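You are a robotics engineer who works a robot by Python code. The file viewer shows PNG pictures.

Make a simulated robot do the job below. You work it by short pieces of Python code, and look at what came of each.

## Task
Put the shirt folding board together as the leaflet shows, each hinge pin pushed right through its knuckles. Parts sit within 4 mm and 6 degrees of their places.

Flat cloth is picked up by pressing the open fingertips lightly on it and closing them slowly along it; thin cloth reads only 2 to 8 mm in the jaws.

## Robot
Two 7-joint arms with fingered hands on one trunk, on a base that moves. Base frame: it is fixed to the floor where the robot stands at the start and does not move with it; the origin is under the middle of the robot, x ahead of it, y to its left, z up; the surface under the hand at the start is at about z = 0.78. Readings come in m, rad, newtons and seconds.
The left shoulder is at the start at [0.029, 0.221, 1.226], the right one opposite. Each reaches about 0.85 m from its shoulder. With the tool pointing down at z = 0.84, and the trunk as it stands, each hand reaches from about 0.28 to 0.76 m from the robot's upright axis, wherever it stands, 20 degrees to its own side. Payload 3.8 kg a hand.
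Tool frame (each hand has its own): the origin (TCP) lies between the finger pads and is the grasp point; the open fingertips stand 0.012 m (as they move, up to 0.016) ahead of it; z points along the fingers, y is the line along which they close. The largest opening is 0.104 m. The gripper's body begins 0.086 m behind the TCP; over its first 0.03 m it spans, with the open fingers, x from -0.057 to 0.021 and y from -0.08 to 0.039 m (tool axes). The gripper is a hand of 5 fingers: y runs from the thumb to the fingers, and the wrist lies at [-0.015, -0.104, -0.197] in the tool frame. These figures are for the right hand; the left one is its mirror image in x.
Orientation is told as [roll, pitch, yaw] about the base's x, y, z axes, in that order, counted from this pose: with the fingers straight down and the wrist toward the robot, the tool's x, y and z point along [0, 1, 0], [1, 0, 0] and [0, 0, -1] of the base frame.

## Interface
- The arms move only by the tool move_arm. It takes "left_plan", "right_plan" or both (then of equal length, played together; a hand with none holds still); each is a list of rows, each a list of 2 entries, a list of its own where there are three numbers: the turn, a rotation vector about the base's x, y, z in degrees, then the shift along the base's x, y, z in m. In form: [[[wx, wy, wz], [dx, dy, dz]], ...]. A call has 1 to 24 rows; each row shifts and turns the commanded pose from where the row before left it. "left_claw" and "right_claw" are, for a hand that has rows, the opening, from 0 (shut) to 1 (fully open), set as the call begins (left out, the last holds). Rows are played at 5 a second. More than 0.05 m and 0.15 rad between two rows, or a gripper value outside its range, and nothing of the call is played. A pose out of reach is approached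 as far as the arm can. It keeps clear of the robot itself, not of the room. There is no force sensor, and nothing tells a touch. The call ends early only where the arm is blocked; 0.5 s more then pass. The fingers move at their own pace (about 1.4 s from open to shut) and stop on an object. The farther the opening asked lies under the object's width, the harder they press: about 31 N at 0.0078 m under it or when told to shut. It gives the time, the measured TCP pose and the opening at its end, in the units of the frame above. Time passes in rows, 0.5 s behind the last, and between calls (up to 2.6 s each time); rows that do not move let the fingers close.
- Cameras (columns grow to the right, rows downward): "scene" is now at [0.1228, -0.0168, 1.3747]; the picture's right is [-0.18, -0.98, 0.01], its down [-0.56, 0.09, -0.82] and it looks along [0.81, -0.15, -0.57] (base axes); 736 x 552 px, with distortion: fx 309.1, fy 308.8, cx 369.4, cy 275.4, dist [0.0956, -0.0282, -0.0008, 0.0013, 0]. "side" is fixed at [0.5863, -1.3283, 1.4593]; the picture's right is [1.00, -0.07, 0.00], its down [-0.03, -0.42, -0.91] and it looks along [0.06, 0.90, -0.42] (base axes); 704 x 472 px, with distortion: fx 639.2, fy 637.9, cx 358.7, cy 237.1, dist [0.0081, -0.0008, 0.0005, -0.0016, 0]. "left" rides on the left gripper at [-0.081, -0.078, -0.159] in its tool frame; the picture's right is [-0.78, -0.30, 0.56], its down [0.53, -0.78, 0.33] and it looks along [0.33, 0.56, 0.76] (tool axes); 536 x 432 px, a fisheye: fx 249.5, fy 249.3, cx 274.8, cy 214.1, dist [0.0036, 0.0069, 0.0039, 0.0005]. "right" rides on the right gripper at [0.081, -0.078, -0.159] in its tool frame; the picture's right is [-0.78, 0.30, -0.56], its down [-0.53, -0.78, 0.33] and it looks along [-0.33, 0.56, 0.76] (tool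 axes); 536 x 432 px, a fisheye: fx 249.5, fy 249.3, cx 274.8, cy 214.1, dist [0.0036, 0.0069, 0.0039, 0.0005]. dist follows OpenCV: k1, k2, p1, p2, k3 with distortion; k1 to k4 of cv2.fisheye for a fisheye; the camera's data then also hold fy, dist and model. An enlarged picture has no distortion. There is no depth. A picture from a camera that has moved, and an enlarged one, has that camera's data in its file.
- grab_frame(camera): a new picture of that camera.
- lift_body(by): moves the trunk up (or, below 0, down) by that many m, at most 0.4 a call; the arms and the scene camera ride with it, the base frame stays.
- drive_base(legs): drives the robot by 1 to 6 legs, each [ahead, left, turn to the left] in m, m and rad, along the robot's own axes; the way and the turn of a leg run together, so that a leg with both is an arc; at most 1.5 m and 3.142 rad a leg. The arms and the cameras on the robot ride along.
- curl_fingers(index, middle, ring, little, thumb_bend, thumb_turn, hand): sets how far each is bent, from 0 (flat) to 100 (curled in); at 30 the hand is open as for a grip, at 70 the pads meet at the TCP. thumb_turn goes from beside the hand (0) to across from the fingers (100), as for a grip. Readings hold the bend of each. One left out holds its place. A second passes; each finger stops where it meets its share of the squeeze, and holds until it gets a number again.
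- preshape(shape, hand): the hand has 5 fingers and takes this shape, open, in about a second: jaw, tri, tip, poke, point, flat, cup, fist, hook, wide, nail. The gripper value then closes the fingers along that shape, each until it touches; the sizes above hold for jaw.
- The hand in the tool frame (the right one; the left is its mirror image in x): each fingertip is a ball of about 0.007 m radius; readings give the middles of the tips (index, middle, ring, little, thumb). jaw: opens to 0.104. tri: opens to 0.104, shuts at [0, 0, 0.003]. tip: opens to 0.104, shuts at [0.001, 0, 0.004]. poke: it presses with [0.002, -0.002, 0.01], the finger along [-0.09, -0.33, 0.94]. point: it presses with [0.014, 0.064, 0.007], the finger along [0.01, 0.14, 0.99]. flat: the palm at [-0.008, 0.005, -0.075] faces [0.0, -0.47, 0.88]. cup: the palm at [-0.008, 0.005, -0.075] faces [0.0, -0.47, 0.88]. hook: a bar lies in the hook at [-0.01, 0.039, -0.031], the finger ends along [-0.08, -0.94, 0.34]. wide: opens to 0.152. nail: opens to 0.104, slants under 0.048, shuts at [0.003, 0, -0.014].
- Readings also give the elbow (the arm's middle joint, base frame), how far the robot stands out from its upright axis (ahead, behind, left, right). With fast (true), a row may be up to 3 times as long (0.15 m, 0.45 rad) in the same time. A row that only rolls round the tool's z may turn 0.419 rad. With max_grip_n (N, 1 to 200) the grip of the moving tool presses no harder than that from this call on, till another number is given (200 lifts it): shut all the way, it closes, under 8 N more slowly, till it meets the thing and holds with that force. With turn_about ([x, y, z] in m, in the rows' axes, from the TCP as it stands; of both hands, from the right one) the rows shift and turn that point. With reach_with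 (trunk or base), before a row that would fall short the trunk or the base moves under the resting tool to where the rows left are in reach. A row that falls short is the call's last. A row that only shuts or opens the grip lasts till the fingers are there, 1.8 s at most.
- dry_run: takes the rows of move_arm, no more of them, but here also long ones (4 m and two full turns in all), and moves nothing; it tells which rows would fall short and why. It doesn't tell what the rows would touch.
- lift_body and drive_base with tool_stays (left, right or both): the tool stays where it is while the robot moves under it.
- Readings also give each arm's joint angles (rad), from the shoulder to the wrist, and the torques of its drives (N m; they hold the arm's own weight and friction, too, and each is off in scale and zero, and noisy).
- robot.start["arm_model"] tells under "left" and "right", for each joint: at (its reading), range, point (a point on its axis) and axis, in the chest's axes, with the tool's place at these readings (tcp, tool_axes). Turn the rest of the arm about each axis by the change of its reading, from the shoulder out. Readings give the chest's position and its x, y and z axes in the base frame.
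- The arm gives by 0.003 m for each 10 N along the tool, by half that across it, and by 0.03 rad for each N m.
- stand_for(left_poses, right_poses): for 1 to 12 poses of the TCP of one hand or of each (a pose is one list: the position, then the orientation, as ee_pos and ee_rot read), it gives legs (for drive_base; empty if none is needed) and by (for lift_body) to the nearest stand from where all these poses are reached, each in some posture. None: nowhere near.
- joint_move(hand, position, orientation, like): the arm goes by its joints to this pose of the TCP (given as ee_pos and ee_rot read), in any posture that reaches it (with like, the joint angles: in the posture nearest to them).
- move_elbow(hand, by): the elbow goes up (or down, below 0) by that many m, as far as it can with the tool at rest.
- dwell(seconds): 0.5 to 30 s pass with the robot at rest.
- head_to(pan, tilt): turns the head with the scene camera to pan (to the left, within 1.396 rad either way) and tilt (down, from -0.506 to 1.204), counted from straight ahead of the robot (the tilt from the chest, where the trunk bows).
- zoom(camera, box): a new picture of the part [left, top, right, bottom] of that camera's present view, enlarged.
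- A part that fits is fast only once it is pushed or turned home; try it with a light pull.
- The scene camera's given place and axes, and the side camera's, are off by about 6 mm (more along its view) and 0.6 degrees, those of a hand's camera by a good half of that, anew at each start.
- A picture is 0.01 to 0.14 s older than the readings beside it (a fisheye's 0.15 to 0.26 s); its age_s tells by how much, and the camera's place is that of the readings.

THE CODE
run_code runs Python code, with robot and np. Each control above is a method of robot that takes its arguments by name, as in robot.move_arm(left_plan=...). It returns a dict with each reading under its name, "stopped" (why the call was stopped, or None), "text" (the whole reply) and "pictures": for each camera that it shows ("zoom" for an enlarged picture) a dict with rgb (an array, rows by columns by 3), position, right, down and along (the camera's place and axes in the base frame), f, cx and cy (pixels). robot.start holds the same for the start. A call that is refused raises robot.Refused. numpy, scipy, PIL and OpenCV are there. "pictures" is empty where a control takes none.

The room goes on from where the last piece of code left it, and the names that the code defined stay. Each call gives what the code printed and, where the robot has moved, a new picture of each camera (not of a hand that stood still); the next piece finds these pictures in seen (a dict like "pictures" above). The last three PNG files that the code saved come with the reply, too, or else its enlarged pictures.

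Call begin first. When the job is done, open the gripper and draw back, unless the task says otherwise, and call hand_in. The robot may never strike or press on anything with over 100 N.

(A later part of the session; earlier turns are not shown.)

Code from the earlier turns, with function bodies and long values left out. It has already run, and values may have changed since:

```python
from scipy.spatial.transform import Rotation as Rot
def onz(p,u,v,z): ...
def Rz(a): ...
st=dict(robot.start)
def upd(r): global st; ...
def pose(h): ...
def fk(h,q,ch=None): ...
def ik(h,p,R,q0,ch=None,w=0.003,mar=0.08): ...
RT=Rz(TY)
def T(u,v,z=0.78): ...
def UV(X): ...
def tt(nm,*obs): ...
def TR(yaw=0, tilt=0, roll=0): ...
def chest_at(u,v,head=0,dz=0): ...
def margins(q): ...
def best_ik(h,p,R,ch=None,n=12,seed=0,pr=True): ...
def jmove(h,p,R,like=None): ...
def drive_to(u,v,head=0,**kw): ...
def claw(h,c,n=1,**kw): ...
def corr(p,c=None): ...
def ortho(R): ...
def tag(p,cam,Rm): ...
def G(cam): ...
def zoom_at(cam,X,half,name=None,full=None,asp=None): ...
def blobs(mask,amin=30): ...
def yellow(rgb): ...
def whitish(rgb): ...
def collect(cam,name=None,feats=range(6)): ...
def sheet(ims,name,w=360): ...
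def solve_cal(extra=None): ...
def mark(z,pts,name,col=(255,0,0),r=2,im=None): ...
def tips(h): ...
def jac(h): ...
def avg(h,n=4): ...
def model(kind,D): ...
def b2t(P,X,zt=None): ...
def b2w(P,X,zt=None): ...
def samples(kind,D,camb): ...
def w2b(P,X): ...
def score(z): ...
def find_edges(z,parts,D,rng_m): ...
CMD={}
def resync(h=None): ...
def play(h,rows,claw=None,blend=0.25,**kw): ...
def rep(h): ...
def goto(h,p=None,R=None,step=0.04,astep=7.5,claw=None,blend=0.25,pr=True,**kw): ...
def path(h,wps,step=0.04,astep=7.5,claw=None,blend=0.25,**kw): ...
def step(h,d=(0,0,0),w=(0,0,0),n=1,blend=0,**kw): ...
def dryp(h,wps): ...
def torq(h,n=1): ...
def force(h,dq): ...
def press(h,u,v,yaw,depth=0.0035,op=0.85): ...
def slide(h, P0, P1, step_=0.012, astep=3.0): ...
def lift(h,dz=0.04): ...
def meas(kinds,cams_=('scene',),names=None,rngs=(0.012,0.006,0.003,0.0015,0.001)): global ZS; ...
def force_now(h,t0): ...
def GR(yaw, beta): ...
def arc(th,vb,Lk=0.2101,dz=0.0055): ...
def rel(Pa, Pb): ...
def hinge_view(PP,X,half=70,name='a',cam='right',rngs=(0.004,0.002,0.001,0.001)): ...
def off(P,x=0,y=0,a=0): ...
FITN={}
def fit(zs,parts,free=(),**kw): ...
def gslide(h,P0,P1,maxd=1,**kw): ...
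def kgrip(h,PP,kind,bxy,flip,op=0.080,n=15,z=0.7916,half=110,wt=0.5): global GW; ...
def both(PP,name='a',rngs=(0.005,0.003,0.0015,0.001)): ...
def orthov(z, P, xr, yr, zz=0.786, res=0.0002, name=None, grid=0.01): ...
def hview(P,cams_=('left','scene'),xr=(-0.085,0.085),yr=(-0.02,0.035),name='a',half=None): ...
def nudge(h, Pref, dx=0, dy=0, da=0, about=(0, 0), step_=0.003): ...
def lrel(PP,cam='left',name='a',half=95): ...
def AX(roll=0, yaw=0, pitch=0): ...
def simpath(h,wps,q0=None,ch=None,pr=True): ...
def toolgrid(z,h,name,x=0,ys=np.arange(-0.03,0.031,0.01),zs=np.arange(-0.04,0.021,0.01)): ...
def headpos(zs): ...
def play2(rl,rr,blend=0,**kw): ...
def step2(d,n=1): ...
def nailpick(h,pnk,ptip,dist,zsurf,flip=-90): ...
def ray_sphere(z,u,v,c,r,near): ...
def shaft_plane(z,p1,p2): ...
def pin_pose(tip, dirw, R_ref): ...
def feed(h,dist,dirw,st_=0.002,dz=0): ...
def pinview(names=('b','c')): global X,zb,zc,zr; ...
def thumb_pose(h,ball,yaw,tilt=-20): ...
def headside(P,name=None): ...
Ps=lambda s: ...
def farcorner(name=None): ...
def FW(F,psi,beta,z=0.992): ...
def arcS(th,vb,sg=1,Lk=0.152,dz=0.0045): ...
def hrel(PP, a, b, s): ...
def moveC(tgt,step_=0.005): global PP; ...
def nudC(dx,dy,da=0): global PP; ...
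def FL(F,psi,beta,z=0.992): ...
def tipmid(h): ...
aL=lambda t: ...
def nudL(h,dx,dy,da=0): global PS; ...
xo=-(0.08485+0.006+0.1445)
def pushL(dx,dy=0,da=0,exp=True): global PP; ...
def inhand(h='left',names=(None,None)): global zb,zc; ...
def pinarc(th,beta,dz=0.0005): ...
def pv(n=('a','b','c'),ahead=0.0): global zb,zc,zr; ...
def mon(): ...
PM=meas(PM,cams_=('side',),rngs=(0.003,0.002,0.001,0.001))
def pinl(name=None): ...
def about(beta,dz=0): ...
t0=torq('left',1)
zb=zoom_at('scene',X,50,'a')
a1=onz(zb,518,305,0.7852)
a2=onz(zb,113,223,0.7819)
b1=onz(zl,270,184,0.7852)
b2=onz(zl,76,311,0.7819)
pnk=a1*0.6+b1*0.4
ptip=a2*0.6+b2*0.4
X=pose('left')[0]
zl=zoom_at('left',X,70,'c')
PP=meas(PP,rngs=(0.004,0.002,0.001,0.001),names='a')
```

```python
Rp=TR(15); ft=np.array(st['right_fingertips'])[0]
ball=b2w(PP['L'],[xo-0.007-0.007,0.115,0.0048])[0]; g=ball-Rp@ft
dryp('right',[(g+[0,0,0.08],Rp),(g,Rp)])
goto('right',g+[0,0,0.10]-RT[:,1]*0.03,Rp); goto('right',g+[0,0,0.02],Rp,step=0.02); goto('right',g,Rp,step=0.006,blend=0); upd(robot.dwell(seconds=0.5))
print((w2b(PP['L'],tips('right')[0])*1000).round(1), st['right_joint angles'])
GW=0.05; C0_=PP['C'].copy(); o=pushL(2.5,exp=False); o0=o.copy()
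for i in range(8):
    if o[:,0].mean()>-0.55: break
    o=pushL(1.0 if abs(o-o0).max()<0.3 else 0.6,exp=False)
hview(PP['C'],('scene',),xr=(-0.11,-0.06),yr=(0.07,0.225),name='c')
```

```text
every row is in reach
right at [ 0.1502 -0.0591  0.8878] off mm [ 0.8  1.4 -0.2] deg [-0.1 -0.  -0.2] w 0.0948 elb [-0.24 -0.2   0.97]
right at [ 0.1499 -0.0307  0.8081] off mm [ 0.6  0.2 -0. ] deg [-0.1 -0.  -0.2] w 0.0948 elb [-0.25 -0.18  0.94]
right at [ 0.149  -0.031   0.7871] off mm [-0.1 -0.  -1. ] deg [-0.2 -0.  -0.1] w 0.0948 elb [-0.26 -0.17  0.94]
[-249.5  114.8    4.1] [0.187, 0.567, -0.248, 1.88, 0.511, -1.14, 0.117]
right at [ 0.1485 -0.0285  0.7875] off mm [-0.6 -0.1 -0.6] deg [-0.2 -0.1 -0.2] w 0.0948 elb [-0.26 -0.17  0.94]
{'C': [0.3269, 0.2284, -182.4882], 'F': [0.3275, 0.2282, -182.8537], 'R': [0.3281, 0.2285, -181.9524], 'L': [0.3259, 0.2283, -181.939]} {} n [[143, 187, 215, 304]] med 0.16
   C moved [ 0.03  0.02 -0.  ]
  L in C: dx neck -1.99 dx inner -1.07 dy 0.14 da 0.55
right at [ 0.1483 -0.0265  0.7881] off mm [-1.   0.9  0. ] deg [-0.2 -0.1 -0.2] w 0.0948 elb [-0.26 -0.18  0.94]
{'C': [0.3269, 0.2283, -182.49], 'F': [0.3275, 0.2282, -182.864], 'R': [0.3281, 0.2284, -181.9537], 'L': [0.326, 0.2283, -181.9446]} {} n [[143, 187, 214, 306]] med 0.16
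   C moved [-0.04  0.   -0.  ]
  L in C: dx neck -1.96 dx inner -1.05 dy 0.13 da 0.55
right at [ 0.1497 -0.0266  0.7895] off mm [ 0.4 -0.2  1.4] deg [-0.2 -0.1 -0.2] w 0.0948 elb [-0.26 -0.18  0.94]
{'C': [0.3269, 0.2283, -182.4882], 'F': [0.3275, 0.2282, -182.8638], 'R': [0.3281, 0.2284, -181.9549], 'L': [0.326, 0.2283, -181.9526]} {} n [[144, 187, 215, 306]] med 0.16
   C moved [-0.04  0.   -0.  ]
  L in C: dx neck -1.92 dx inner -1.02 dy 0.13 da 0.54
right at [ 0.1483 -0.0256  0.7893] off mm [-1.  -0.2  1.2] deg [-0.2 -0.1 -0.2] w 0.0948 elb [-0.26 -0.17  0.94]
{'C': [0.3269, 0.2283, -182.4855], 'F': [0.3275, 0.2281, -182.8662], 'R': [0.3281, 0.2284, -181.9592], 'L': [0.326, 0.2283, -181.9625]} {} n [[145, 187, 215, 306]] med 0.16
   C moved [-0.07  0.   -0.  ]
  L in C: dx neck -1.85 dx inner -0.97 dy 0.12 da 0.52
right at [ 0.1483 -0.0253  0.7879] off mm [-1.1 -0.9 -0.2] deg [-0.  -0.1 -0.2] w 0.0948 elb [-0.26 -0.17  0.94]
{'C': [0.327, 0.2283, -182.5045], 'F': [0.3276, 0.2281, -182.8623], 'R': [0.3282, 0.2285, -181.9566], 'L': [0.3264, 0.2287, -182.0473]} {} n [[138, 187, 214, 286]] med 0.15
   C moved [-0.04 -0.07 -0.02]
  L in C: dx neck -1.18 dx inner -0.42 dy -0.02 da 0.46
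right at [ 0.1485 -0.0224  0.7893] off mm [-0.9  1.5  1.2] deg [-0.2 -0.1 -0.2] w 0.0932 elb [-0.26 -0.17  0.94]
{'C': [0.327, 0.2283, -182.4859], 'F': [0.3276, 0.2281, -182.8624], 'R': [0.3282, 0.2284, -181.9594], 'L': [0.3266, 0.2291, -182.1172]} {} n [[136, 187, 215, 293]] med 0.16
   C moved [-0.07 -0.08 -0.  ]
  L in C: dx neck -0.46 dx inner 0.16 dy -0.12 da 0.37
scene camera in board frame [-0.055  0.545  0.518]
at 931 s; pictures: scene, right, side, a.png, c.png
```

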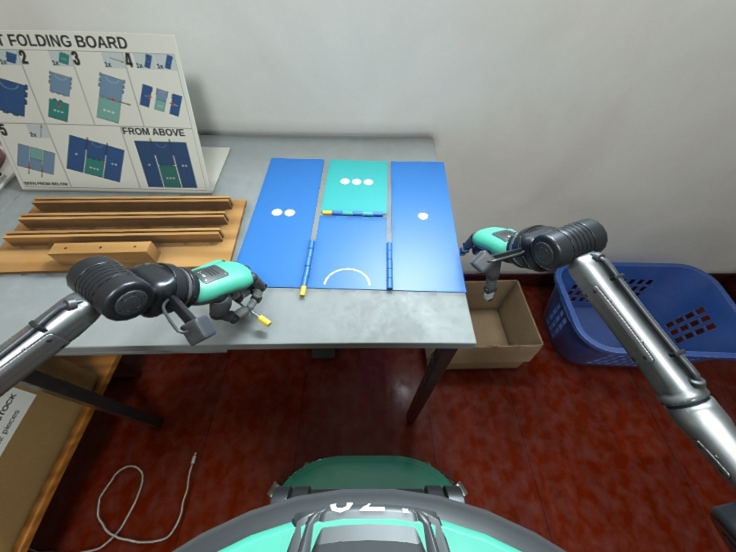

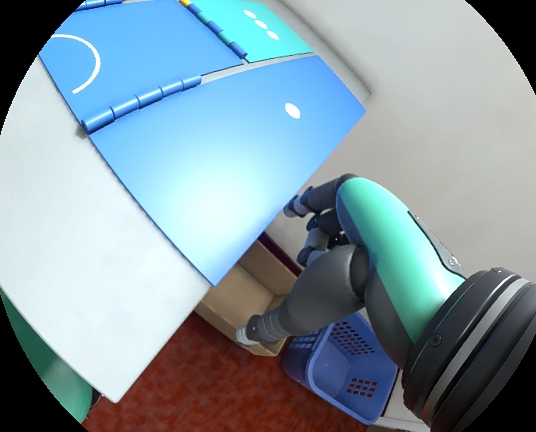

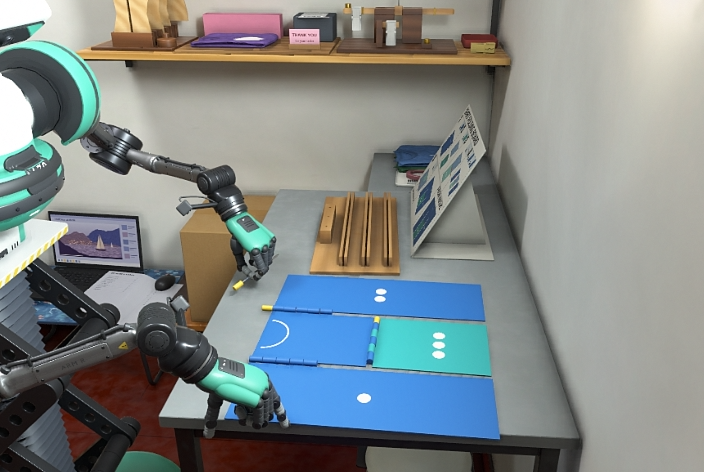

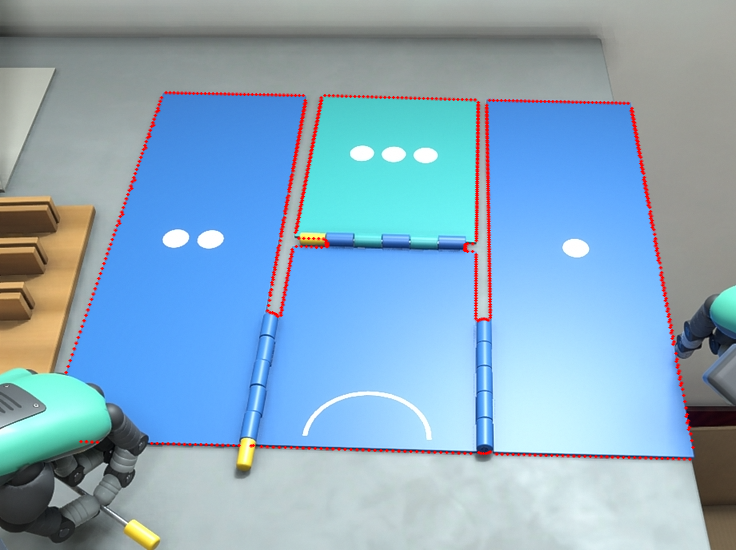

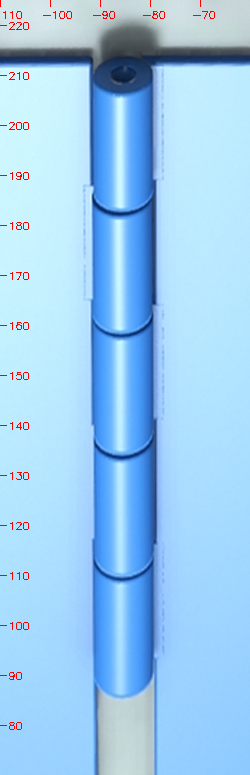

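```python
nudge('right',PP['C'],-0.012,0,0,step_=0.004)
goto('right',CMD['right'][0]+[0,0,0.09],step=0.02,pr=False); goto('right',T(0.245,0.05,0.885),TR(20))
PP=meas(PP,cams_=('scene',),rngs=(0.003,0.002,0.001,0.001)); hrel(PP,'C','L',-1)
Pc=PP['C'].copy(); MOUTH=b2w(Pc,[-0.08485,0.2099,0.006])[0]; HD=b2w(Pc,[-0.08485,0,0.006])[0]-MOUTH; HD/=np.linalg.norm(HD); print(UV(MOUTH),HD@RT)
yawH=Pc[2]+180; LATV=np.cross([0,0,1.],HD)
wps=[(T(0.05,0.30,0.802),TR(-60)),(T(0.028,0.165,0.795),TR(yawH-90))]
dryp('left',wps+[(T(0.02,0.155,0.775),TR(yawH-90)),(T(0.09,0.152,0.775),TR(yawH-90))])
path('left',wps,step=0.015,astep=4,blend=0); print(st['left_joint angles']); upd(robot.dwell(seconds=0.5))
X=pose('left')[0]+HD*0.03
zr=zoom_at('right',MOUTH-HD*0.03,70,'a'); zc=zoom_at('side',X,55,'b'); zb=zoom_at('scene',X,70,'c')
```

```text
right at [ 0.1497 -0.0356  0.7882] off mm [0.8 0.2 0.1] deg [-0.  -0.1 -0.2] w 0.0934 elb [-0.26 -0.17  0.94]
right at [0.2444 0.0497 0.8843] off mm [-0.4 -0.3 -0.5] deg [0.1 0.1 0.3] w 0.0935 elb [-0.14 -0.12  0.97]
{'C': [0.3268, 0.2281, -182.4548], 'F': [0.3274, 0.2281, -182.8613], 'R': [0.3281, 0.2284, -181.9527], 'L': [0.3265, 0.229, -182.1079]} {} n [[135, 188, 217, 241]] med 0.15
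  L in C: dx neck -0.37 dx inner 0.21 dy -0.17 da 0.35
[0.1134 0.1524 0.786 ] [ 0.9991 -0.0428  0.    ]
every row is in reach
left at [0.0278 0.1645 0.7946] off mm [-0.2 -0.5 -0.4] deg [ 0.1 -0.1  0.3] w 0.0001 elb [-0.17  0.52  0.95]
[0.557, 0.422, -0.867, 1.813, 1.037, -1.274, -0.712]
at 939 s; pictures: scene, right, left, side, a.png, b.png, c.png
```

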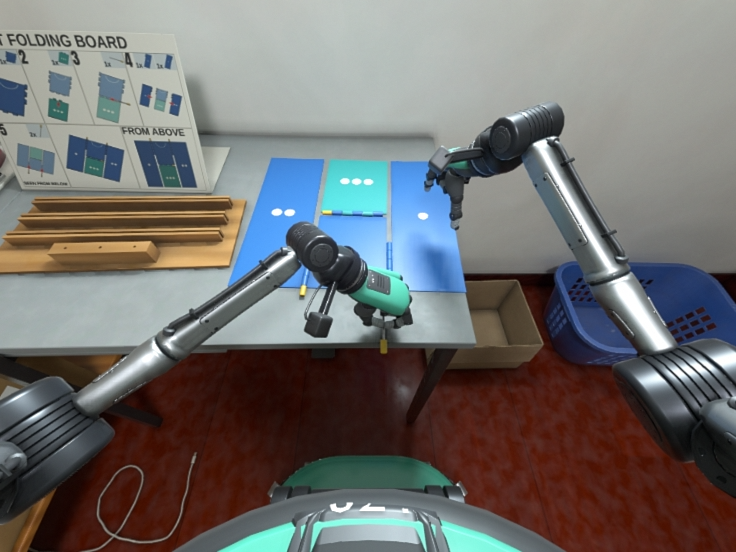

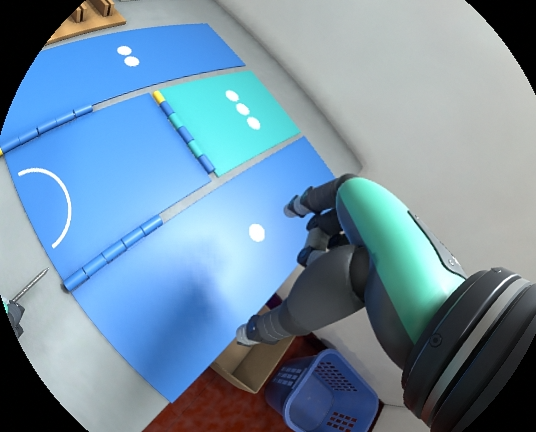

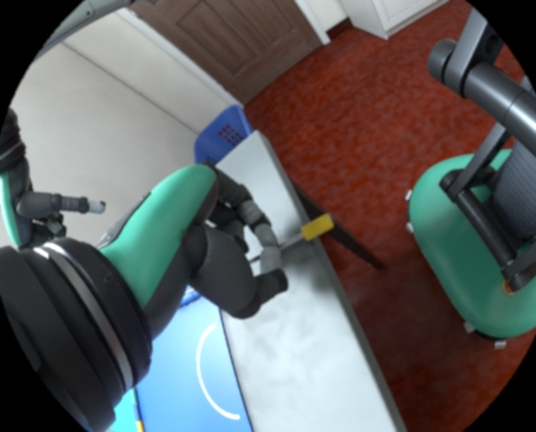

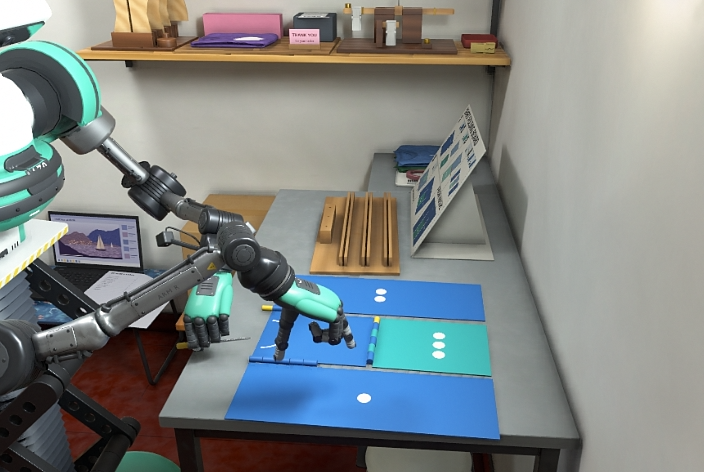

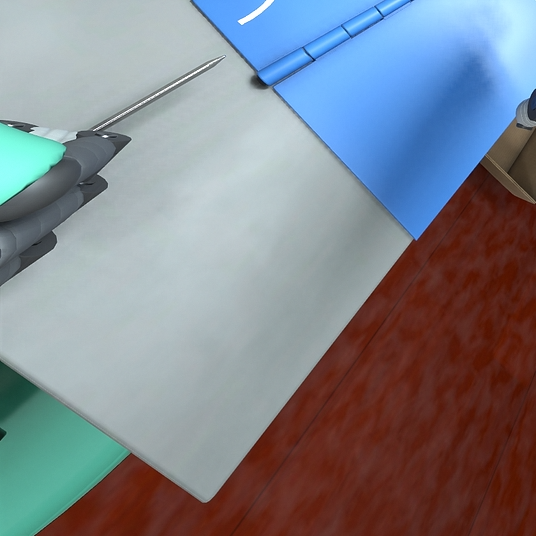

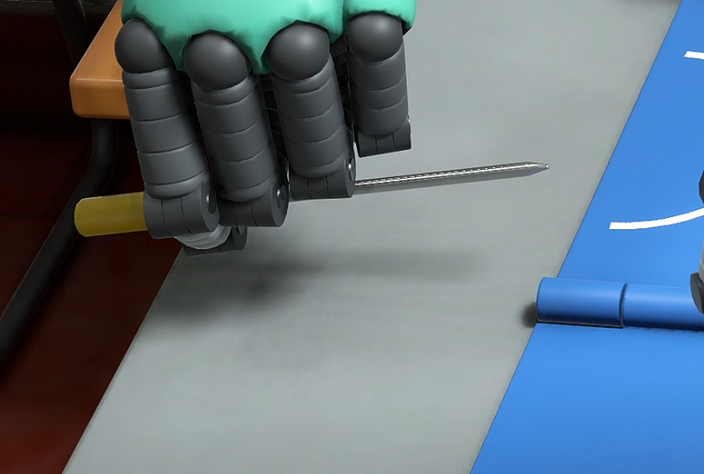

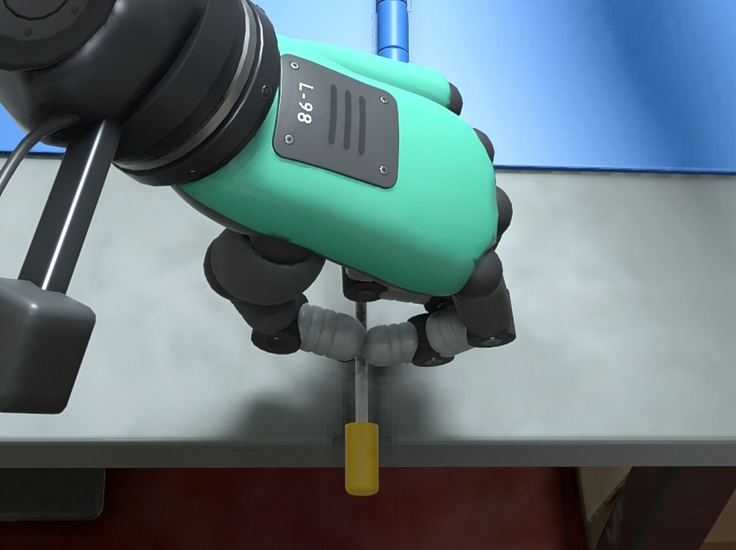

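```python
ptip=tt('tip',(zr,225,56),(zc,550,166)); mo=tt('mouth',(zr,263,79),(zc,542,299)); print('model mouth',UV(MOUTH).round(4))
pend=tt('head end',(zb,362,484),(zc,78,218))
ptipc=ptip+(MOUTH-mo); d=(ptipc-pend); print(np.linalg.norm(d),(d@RT)/np.linalg.norm(d))
o1,n1=shaft_plane(zr,(95,129),(212,63)); o2,n2=shaft_plane(zc,(357,186),(525,169)); d2=np.cross(n1,n2); d2/=np.linalg.norm(d2); d2*=np.sign(d2@d); print('by planes',d2@RT)
p,R=pose('left'); DP=((d/np.linalg.norm(d)+d2)/2)@R; DP/=np.linalg.norm(DP); HC=(ptipc-p)@R-DP*0.1275; print(DP,HC)
pp,RR=pin_pose(MOUTH-HD*0.007,HD,TR(yawH-90)); print(UV(pp),(Rot.from_matrix(RR@R.T).as_rotvec(degrees=True)@RT).round(1))
if not (0.772<pp[2]<0.779 and abs(DP[2]+0.16)<0.06): raise RuntimeError('odd pin pose')
goto('left',pp+[0,0,0.012],RR,step=0.006,astep=2,blend=0); t0=torq('left',2)
goto('left',CMD['left'][0]+(pp+[0,0,0.004]-pose('left')[0]),RR,step=0.004,blend=0); print(force_now('left',t0))
goto('left',CMD['left'][0]+(pp+[0,0,0.0005]-pose('left')[0]),RR,step=0.002,blend=0); print(force_now('left',t0)); upd(robot.dwell(seconds=0.5))
pv()
```

```text
tip [0.1145 0.1664 0.8191] [0.0008, 0.0008]
mouth [0.1134 0.1521 0.7849] [0.0006, 0.0006]
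model mouth [0.1134 0.1524 0.786 ]
head end [-0.0194  0.1677  0.7943] [0.0014, 0.0014]
0.13643133612852523 [ 0.9819 -0.0079  0.1894]
by planes [ 0.9819 -0.0279  0.1874]
[ 0.9822 -0.0292 -0.1855] [-0.0395 -0.0023 -0.0023]
[0.0172 0.153  0.7764] [ 0.5 10.9 -1.4]
left at [0.0163 0.1534 0.7888] off mm [-0.9  0.3  0.4] deg [-0.3 -0.2  0.4] w 0.0001 elb [-0.15  0.49  0.95]
left at [0.0183 0.1528 0.7791] off mm [ 0.3  0.  -0.9] deg [-0.3 -0.2  0.4] w 0.0001 elb [-0.15  0.49  0.95]
[ 0.5 -0.7 -0.8]
left at [0.0168 0.1523 0.7759] off mm [-0.1 -0.7 -1.8] deg [-0.3 -0.2  0.4] w 0.0001 elb [-0.15  0.49  0.95]
[ 0.9 -1.1 -0.5]
at 944 s; pictures: scene, left, side, a.png, b.png, c.png
```

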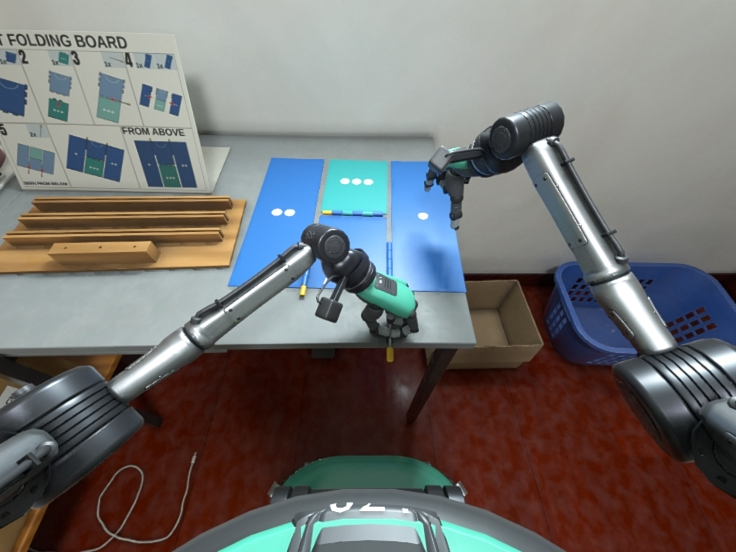

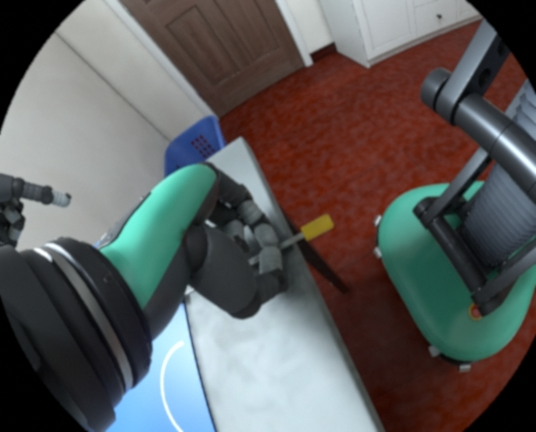

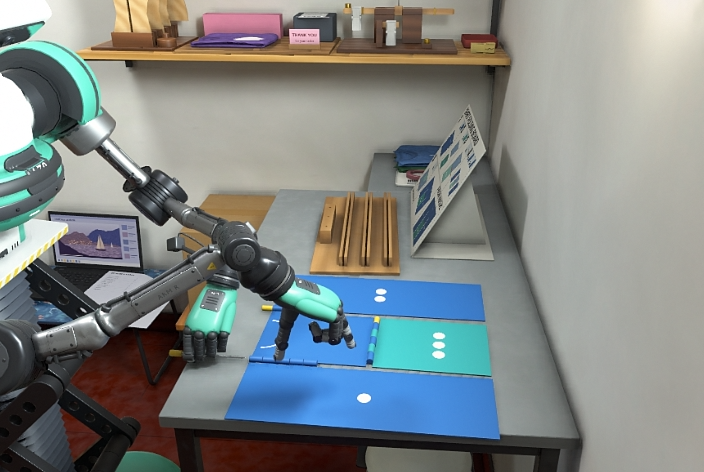

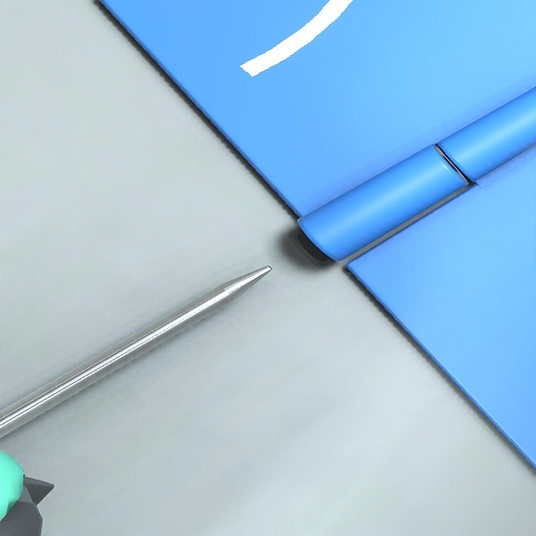

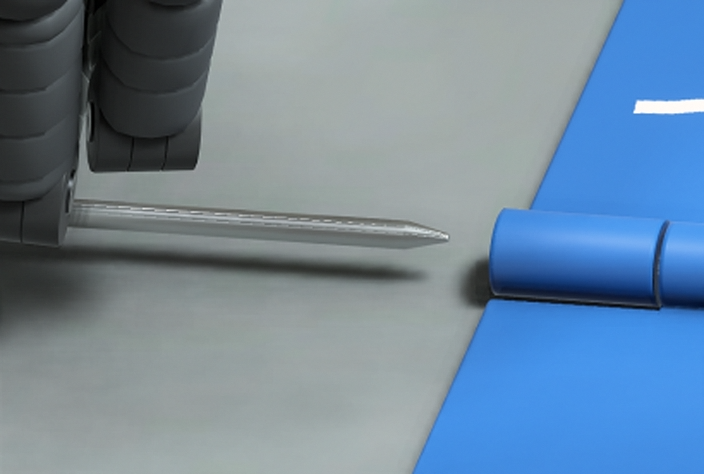

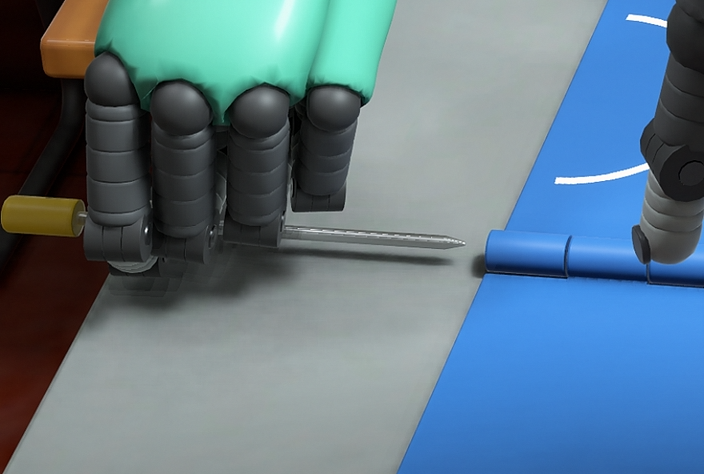

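```python
ptip=tt('tip',(zr,271,268),(zc,449,238)); mo=tt('mouth',(zr,320,240),(zc,497,252))
e=ptip-mo; print('along,left,up mm',(np.array([e@HD,e@LATV,e[2]])*1000).round(2))
goto('left',CMD['left'][0]-LATV*(e@LATV)-[0,0,e[2]*0.85]+HD*(-(e@HD)-0.003),step=0.002,blend=0); print(force_now('left',t0)); upd(robot.dwell(seconds=0.5))
pv(('a','b'))
```

```text
tip [0.1063 0.1521 0.787 ] [0.0005, 0.0005]
mouth [0.1133 0.152  0.7851] [0.0002, 0.0002]
along,left,up mm [-7.01 -0.16  1.88]
left at [0.02   0.1527 0.7756] off mm [-1.  -0.4 -0.5] deg [-0.3 -0.3  0.3] w 0.0001 elb [-0.15  0.49  0.95]
[-0.8  0.6  0.4]
at 945 s; pictures: scene, left, side, a.png, b.png
```

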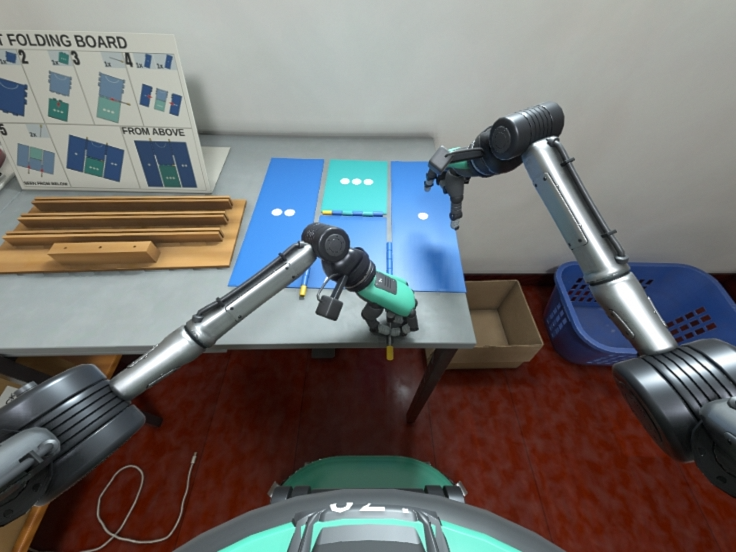

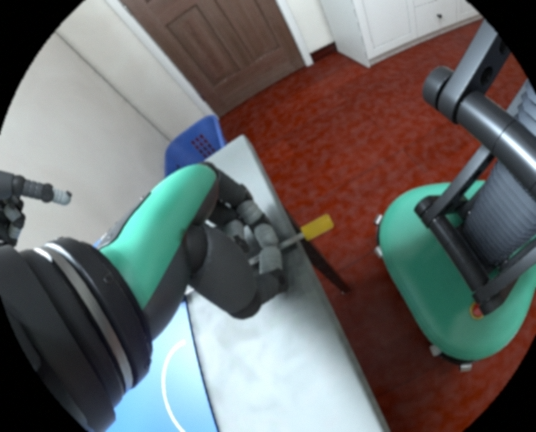

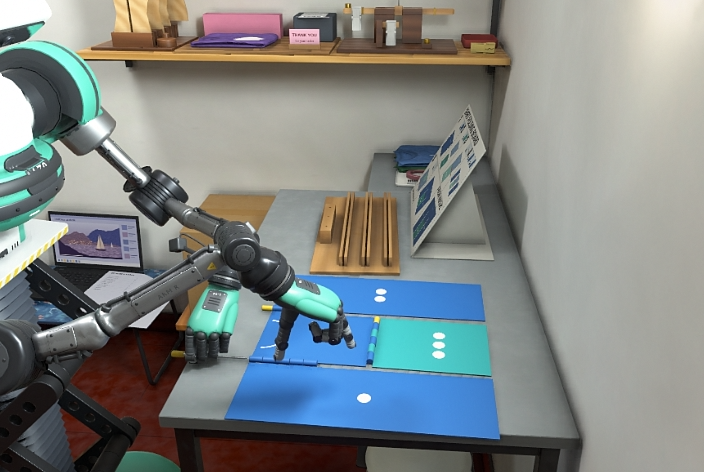

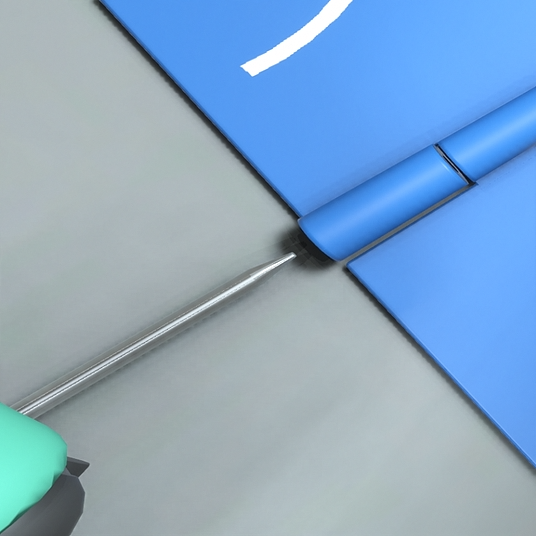

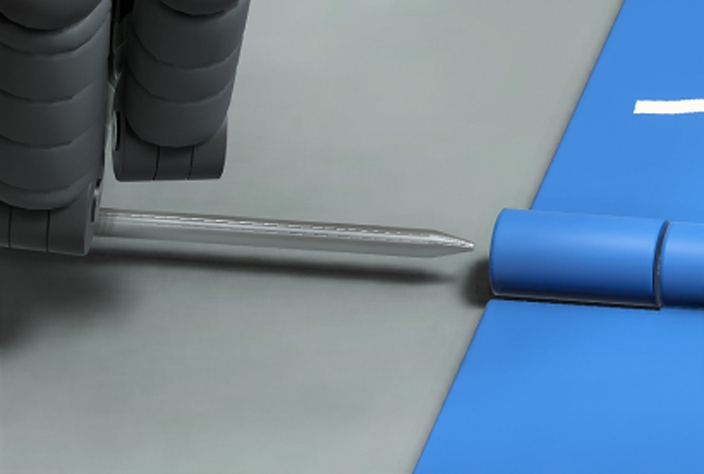

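```python
PM=meas(PP,cams_=('side',),rngs=(0.003,0.002,0.001,0.001))
feed('left',0.002,HD,dz=-0.0007); tot=0.002
for dfeed in (0.010,0.010,0.008,0.008):
    feed('left',dfeed,HD); tot+=dfeed; m=mon(); print('fed',tot)
    if m>1.8: break
pv(('a','b','c'),0.01)
```

```text
{'C': [0.3274, 0.2284, -182.3589], 'F': [0.3274, 0.2288, -182.6299], 'R': [0.329, 0.2289, -181.6363], 'L': [0.3268, 0.2294, -181.9009]} {} n [[128, 156, 198, 243]] med 0.17
left at [0.0223 0.1545 0.7754] off mm [-0.6  1.6 -0. ] deg [-0.3 -0.2  0.4] w 0.0001 elb [-0.15  0.49  0.95]
left at [0.0316 0.152  0.7756] off mm [-1.3 -0.5  0.2] deg [-0.3 -0.3  0.4] w 0.0001 elb [-0.14  0.49  0.95]
{'C': [0.3315, 0.2314, -180.7178], 'F': [0.3323, 0.2312, -181.6448], 'R': [0.3311, 0.2288, -181.371], 'L': [0.3325, 0.228, -181.8477]} {} n [[142, 159, 203, 237]] med 0.18
   moved {'C': array([-1.1, -1.6]), 'F': array([ 0. , -3.3]), 'R': array([-0.7, -1.7]), 'L': array([-1.3, -5.8])}
fed 0.012
at 948 s; pictures: scene, left, side, a.png, b.png, c.png
```

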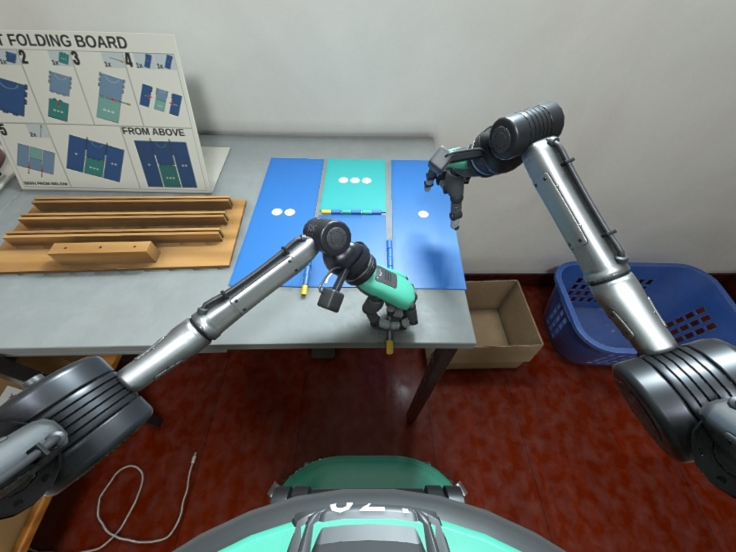

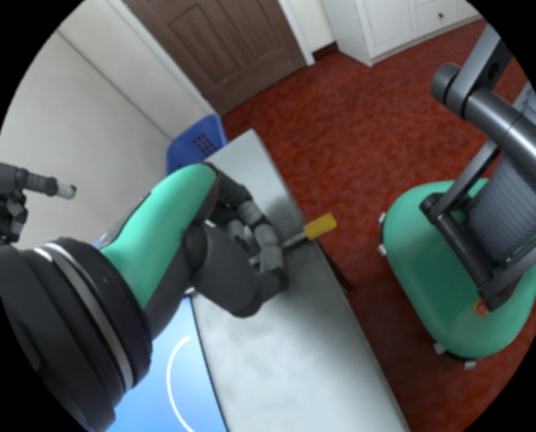

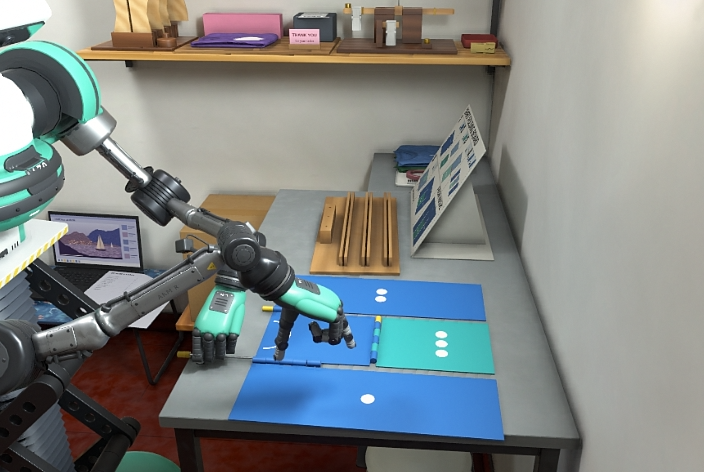

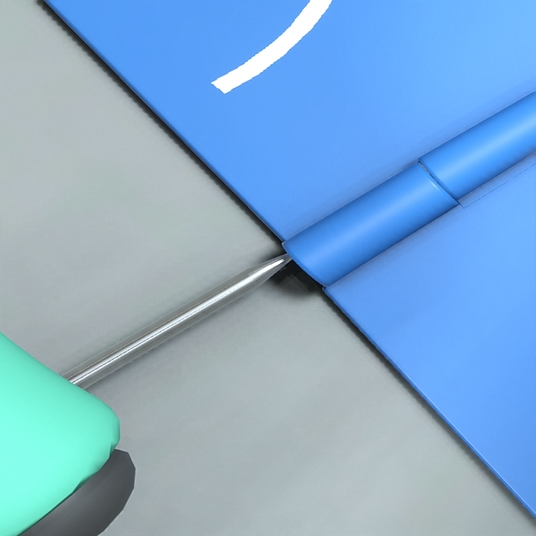

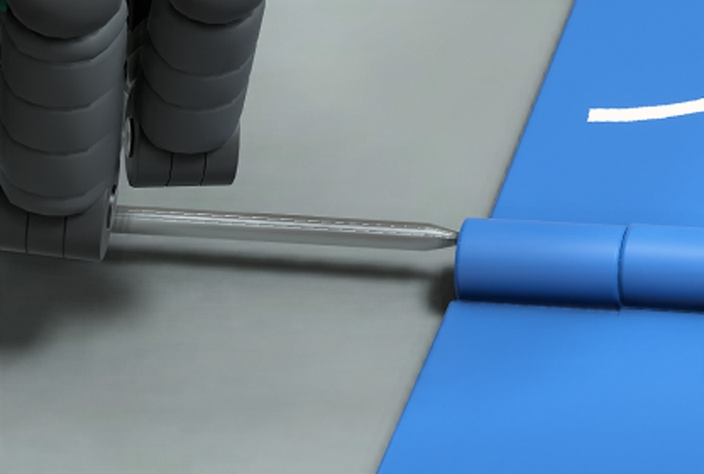

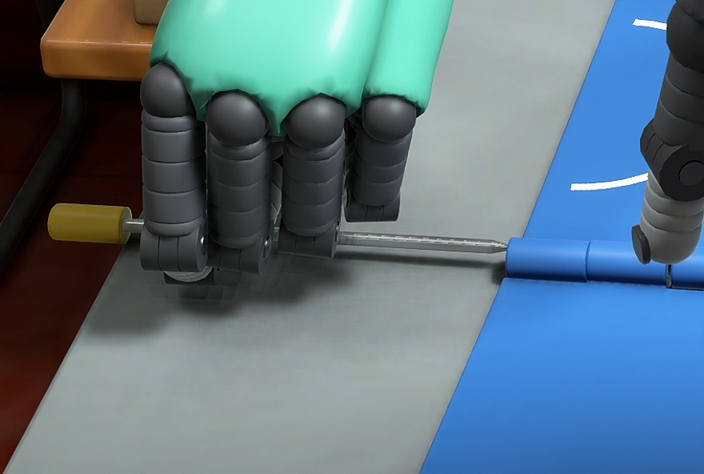

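```python
feed('left',-0.005,HD)
PP=meas({k:v for k,v in meas(PM,cams_=('side',),rngs=(0.008,0.004,0.002,0.001)).items()},cams_=('scene',),rngs=(0.003,0.002,0.001,0.001),names='c'); hrel(PP,'C','L',-1); hrel(PP,'C','R',1); print(FITN)
PM=meas(PP,cams_=('side',),rngs=(0.003,0.002,0.001,0.001)); hrel(PM,'C','L',-1)
Pc=PP['C'].copy(); MOUTH=b2w(Pc,[-0.08485,0.2099,0.006])[0]; HD=b2w(Pc,[-0.08485,0,0.006])[0]-MOUTH; HD/=np.linalg.norm(HD); print(UV(MOUTH),HD@RT); LATV=np.cross([0,0,1.],HD)
pv(('a','b'))
hview(Pc,('right',),xr=(-0.11,-0.06),yr=(0.07,0.26),name='c')
```

```text
left at [0.026  0.1539 0.775 ] off mm [-1.9  1.2 -0.4] deg [-0.3 -0.3  0.4] w 0.0001 elb [-0.15  0.49  0.95]
{'C': [0.3314, 0.2314, -180.6918], 'F': [0.3323, 0.2312, -181.6568], 'R': [0.331, 0.2289, -181.3768], 'L': [0.3325, 0.228, -181.8495]} {} n [[138, 160, 204, 237]] med 0.18
{'C': [0.3314, 0.2311, -180.4674], 'F': [0.3324, 0.2306, -181.909], 'R': [0.3303, 0.2283, -181.6782], 'L': [0.3324, 0.2276, -182.068]} {} n [[75, 188, 219, 220]] med 0.15
  L in C: dx neck 2.17 dx inner -0.51 dy 1.20 da -1.60
  R in C: dx neck 1.43 dx inner -0.60 dy -0.75 da -1.21
{'C': 75, 'F': 188, 'R': 223, 'L': 220}
{'C': [0.3316, 0.2315, -180.713], 'F': [0.3324, 0.2313, -181.6638], 'R': [0.3311, 0.2288, -181.3796], 'L': [0.3325, 0.228, -181.8453]} {} n [[129, 159, 202, 245]] med 0.18
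  L in C: dx neck 0.53 dx inner -1.37 dy 0.69 da -1.13
[0.1208 0.1479 0.786 ] [ 1.     -0.0082  0.    ]
right camera in board frame [-0.129  0.184  0.258]
at 950 s; pictures: scene, left, side, a.png, b.png, c.png
```

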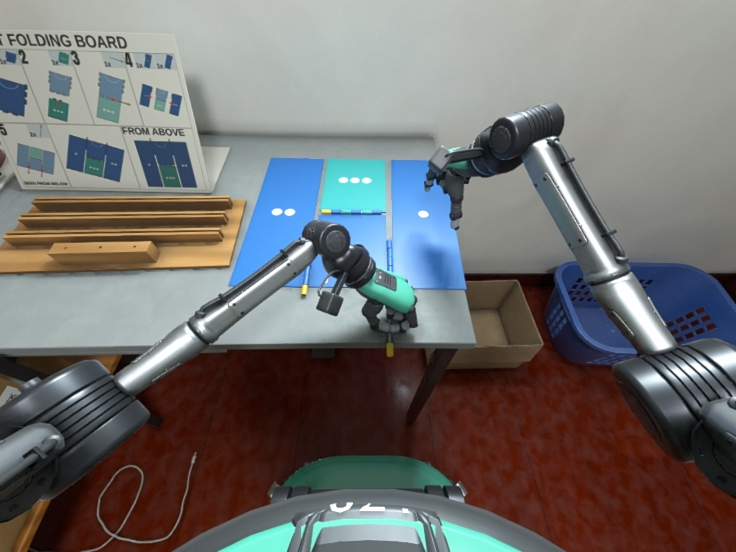

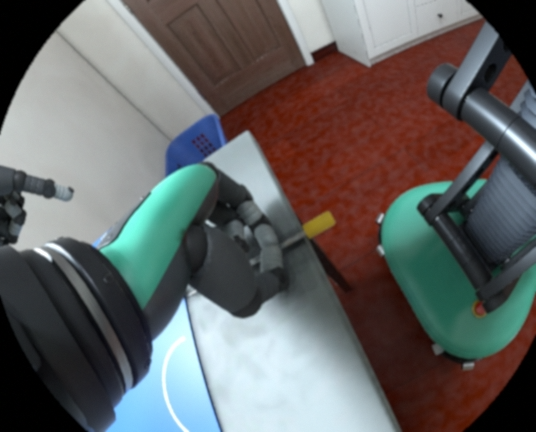

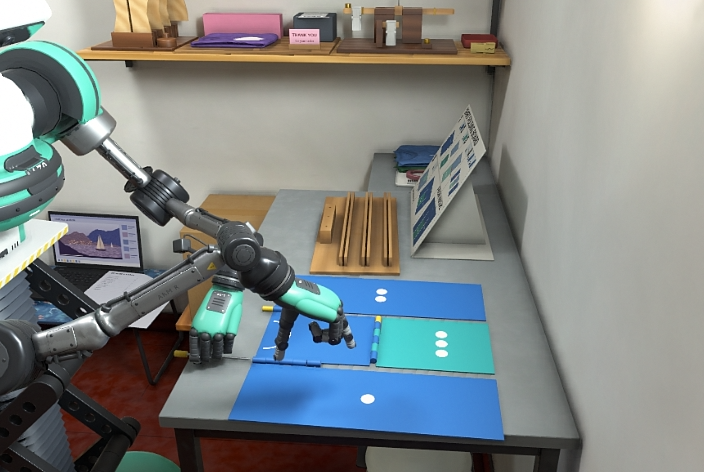

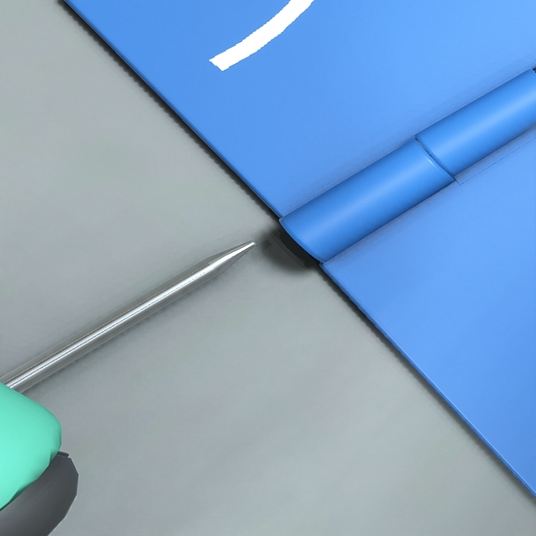

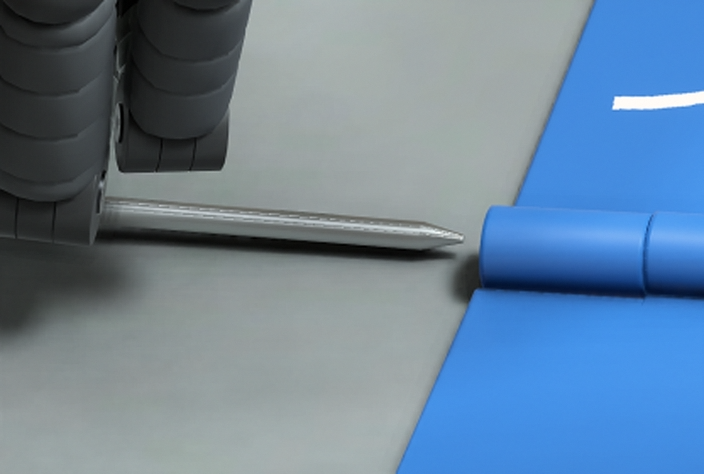

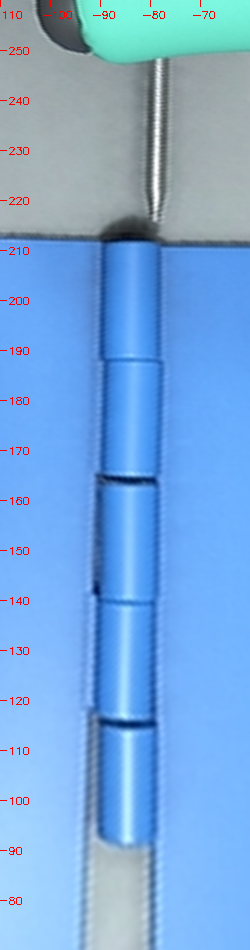

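```python
ptip=tt('tip',(zr,254,243),(zc,466,240)); mo=tt('mouth',(zr,302,240),(zc,487,248))
e=ptip-mo; print('along,left,up mm',(np.array([e@HD,e@LATV,e[2]])*1000).round(2))
o1,n1=shaft_plane(zr,(15,383),(215,266)); o2,n2=shaft_plane(zc,(107,212),(420,235)); d2=np.cross(n1,n2); d2/=np.linalg.norm(d2); d2*=np.sign(d2@HD); print('pin dir',d2@RT)
HD=RT@Rz(-1.0)@np.array([1.,0,0]); LATV=np.cross([0,0,1.],HD)
p,R=pose('left'); DP=d2@R; HC=(ptip+(MOUTH-mo)-p)@R-DP*0.1275; print(DP,HC)
pp,RR=pin_pose(MOUTH-HD*0.004,HD,R); dR=RR@R.T; print(((pp-p)@RT*1000).round(1),(Rot.from_matrix(dR).as_rotvec(degrees=True)@RT).round(1))
goto('left',CMD['left'][0]+(pp-p),dR@CMD['left'][1],step=0.002,astep=0.6,blend=0); upd(robot.dwell(seconds=0.5))
pv(('a','b'))
```

```text
tip [0.115  0.1541 0.7824] [0.0007, 0.0007]
mouth [0.1198 0.1491 0.785 ] [0.0003, 0.0003]
along,left,up mm [-4.82  5.02 -2.57]
pin dir [ 0.9993 -0.0377 -0.0016]
[ 0.9834 -0.0273 -0.1796] [-0.0386 -0.0011 -0.0019]
[ 0.8 -6.8  2.4] [-0.  -0.1  1.2]
left at [0.0274 0.1468 0.7781] off mm [-1.3  0.8  0.2] deg [-0.4 -0.1 -0. ] w 0.0001 elb [-0.14  0.48  0.95]
at 951 s; pictures: scene, left, side, a.png, b.png
```

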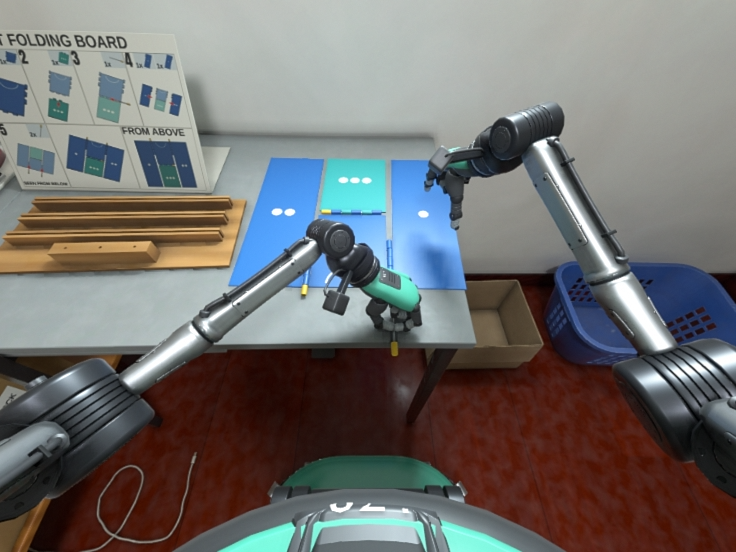

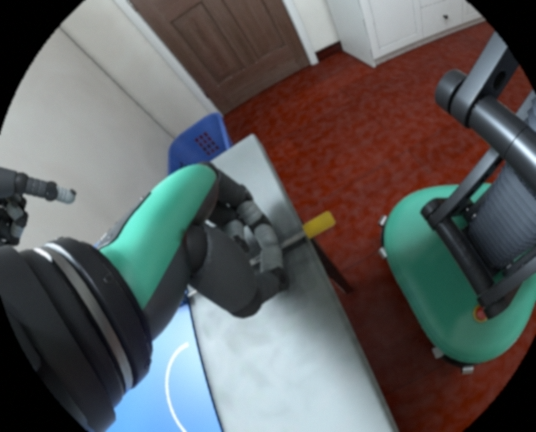

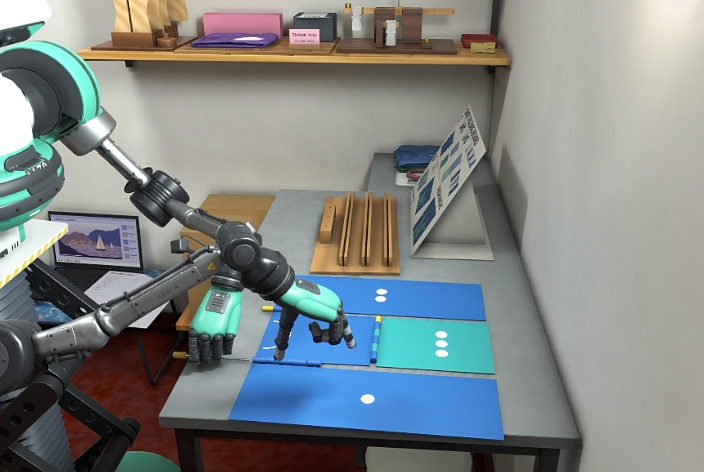

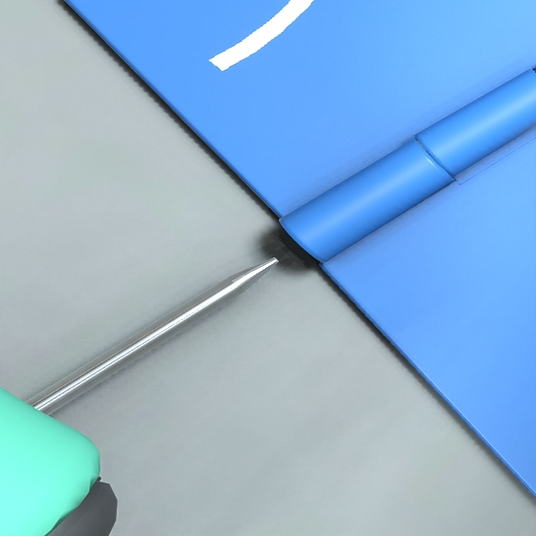

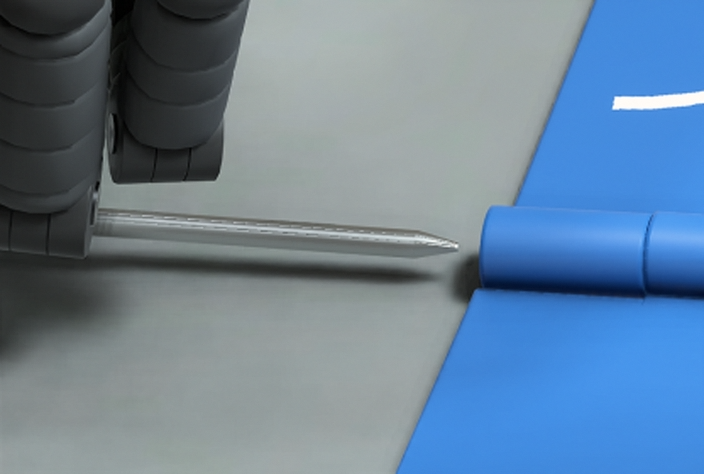

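```python
goto('left',CMD['left'][0]+HD*0.003+LATV*0.0004+[0,0,-0.0005],step=0.0015,blend=0); upd(robot.dwell(seconds=0.7)); pv(('a','b'))
```

```text
left at [0.0298 0.1447 0.7751] off mm [-1.9 -1.6 -2.3] deg [-0.3 -0.2 -0.1] w 0.0001 elb [-0.15  0.48  0.95]
at 953 s; pictures: scene, side, a.png, b.png
```

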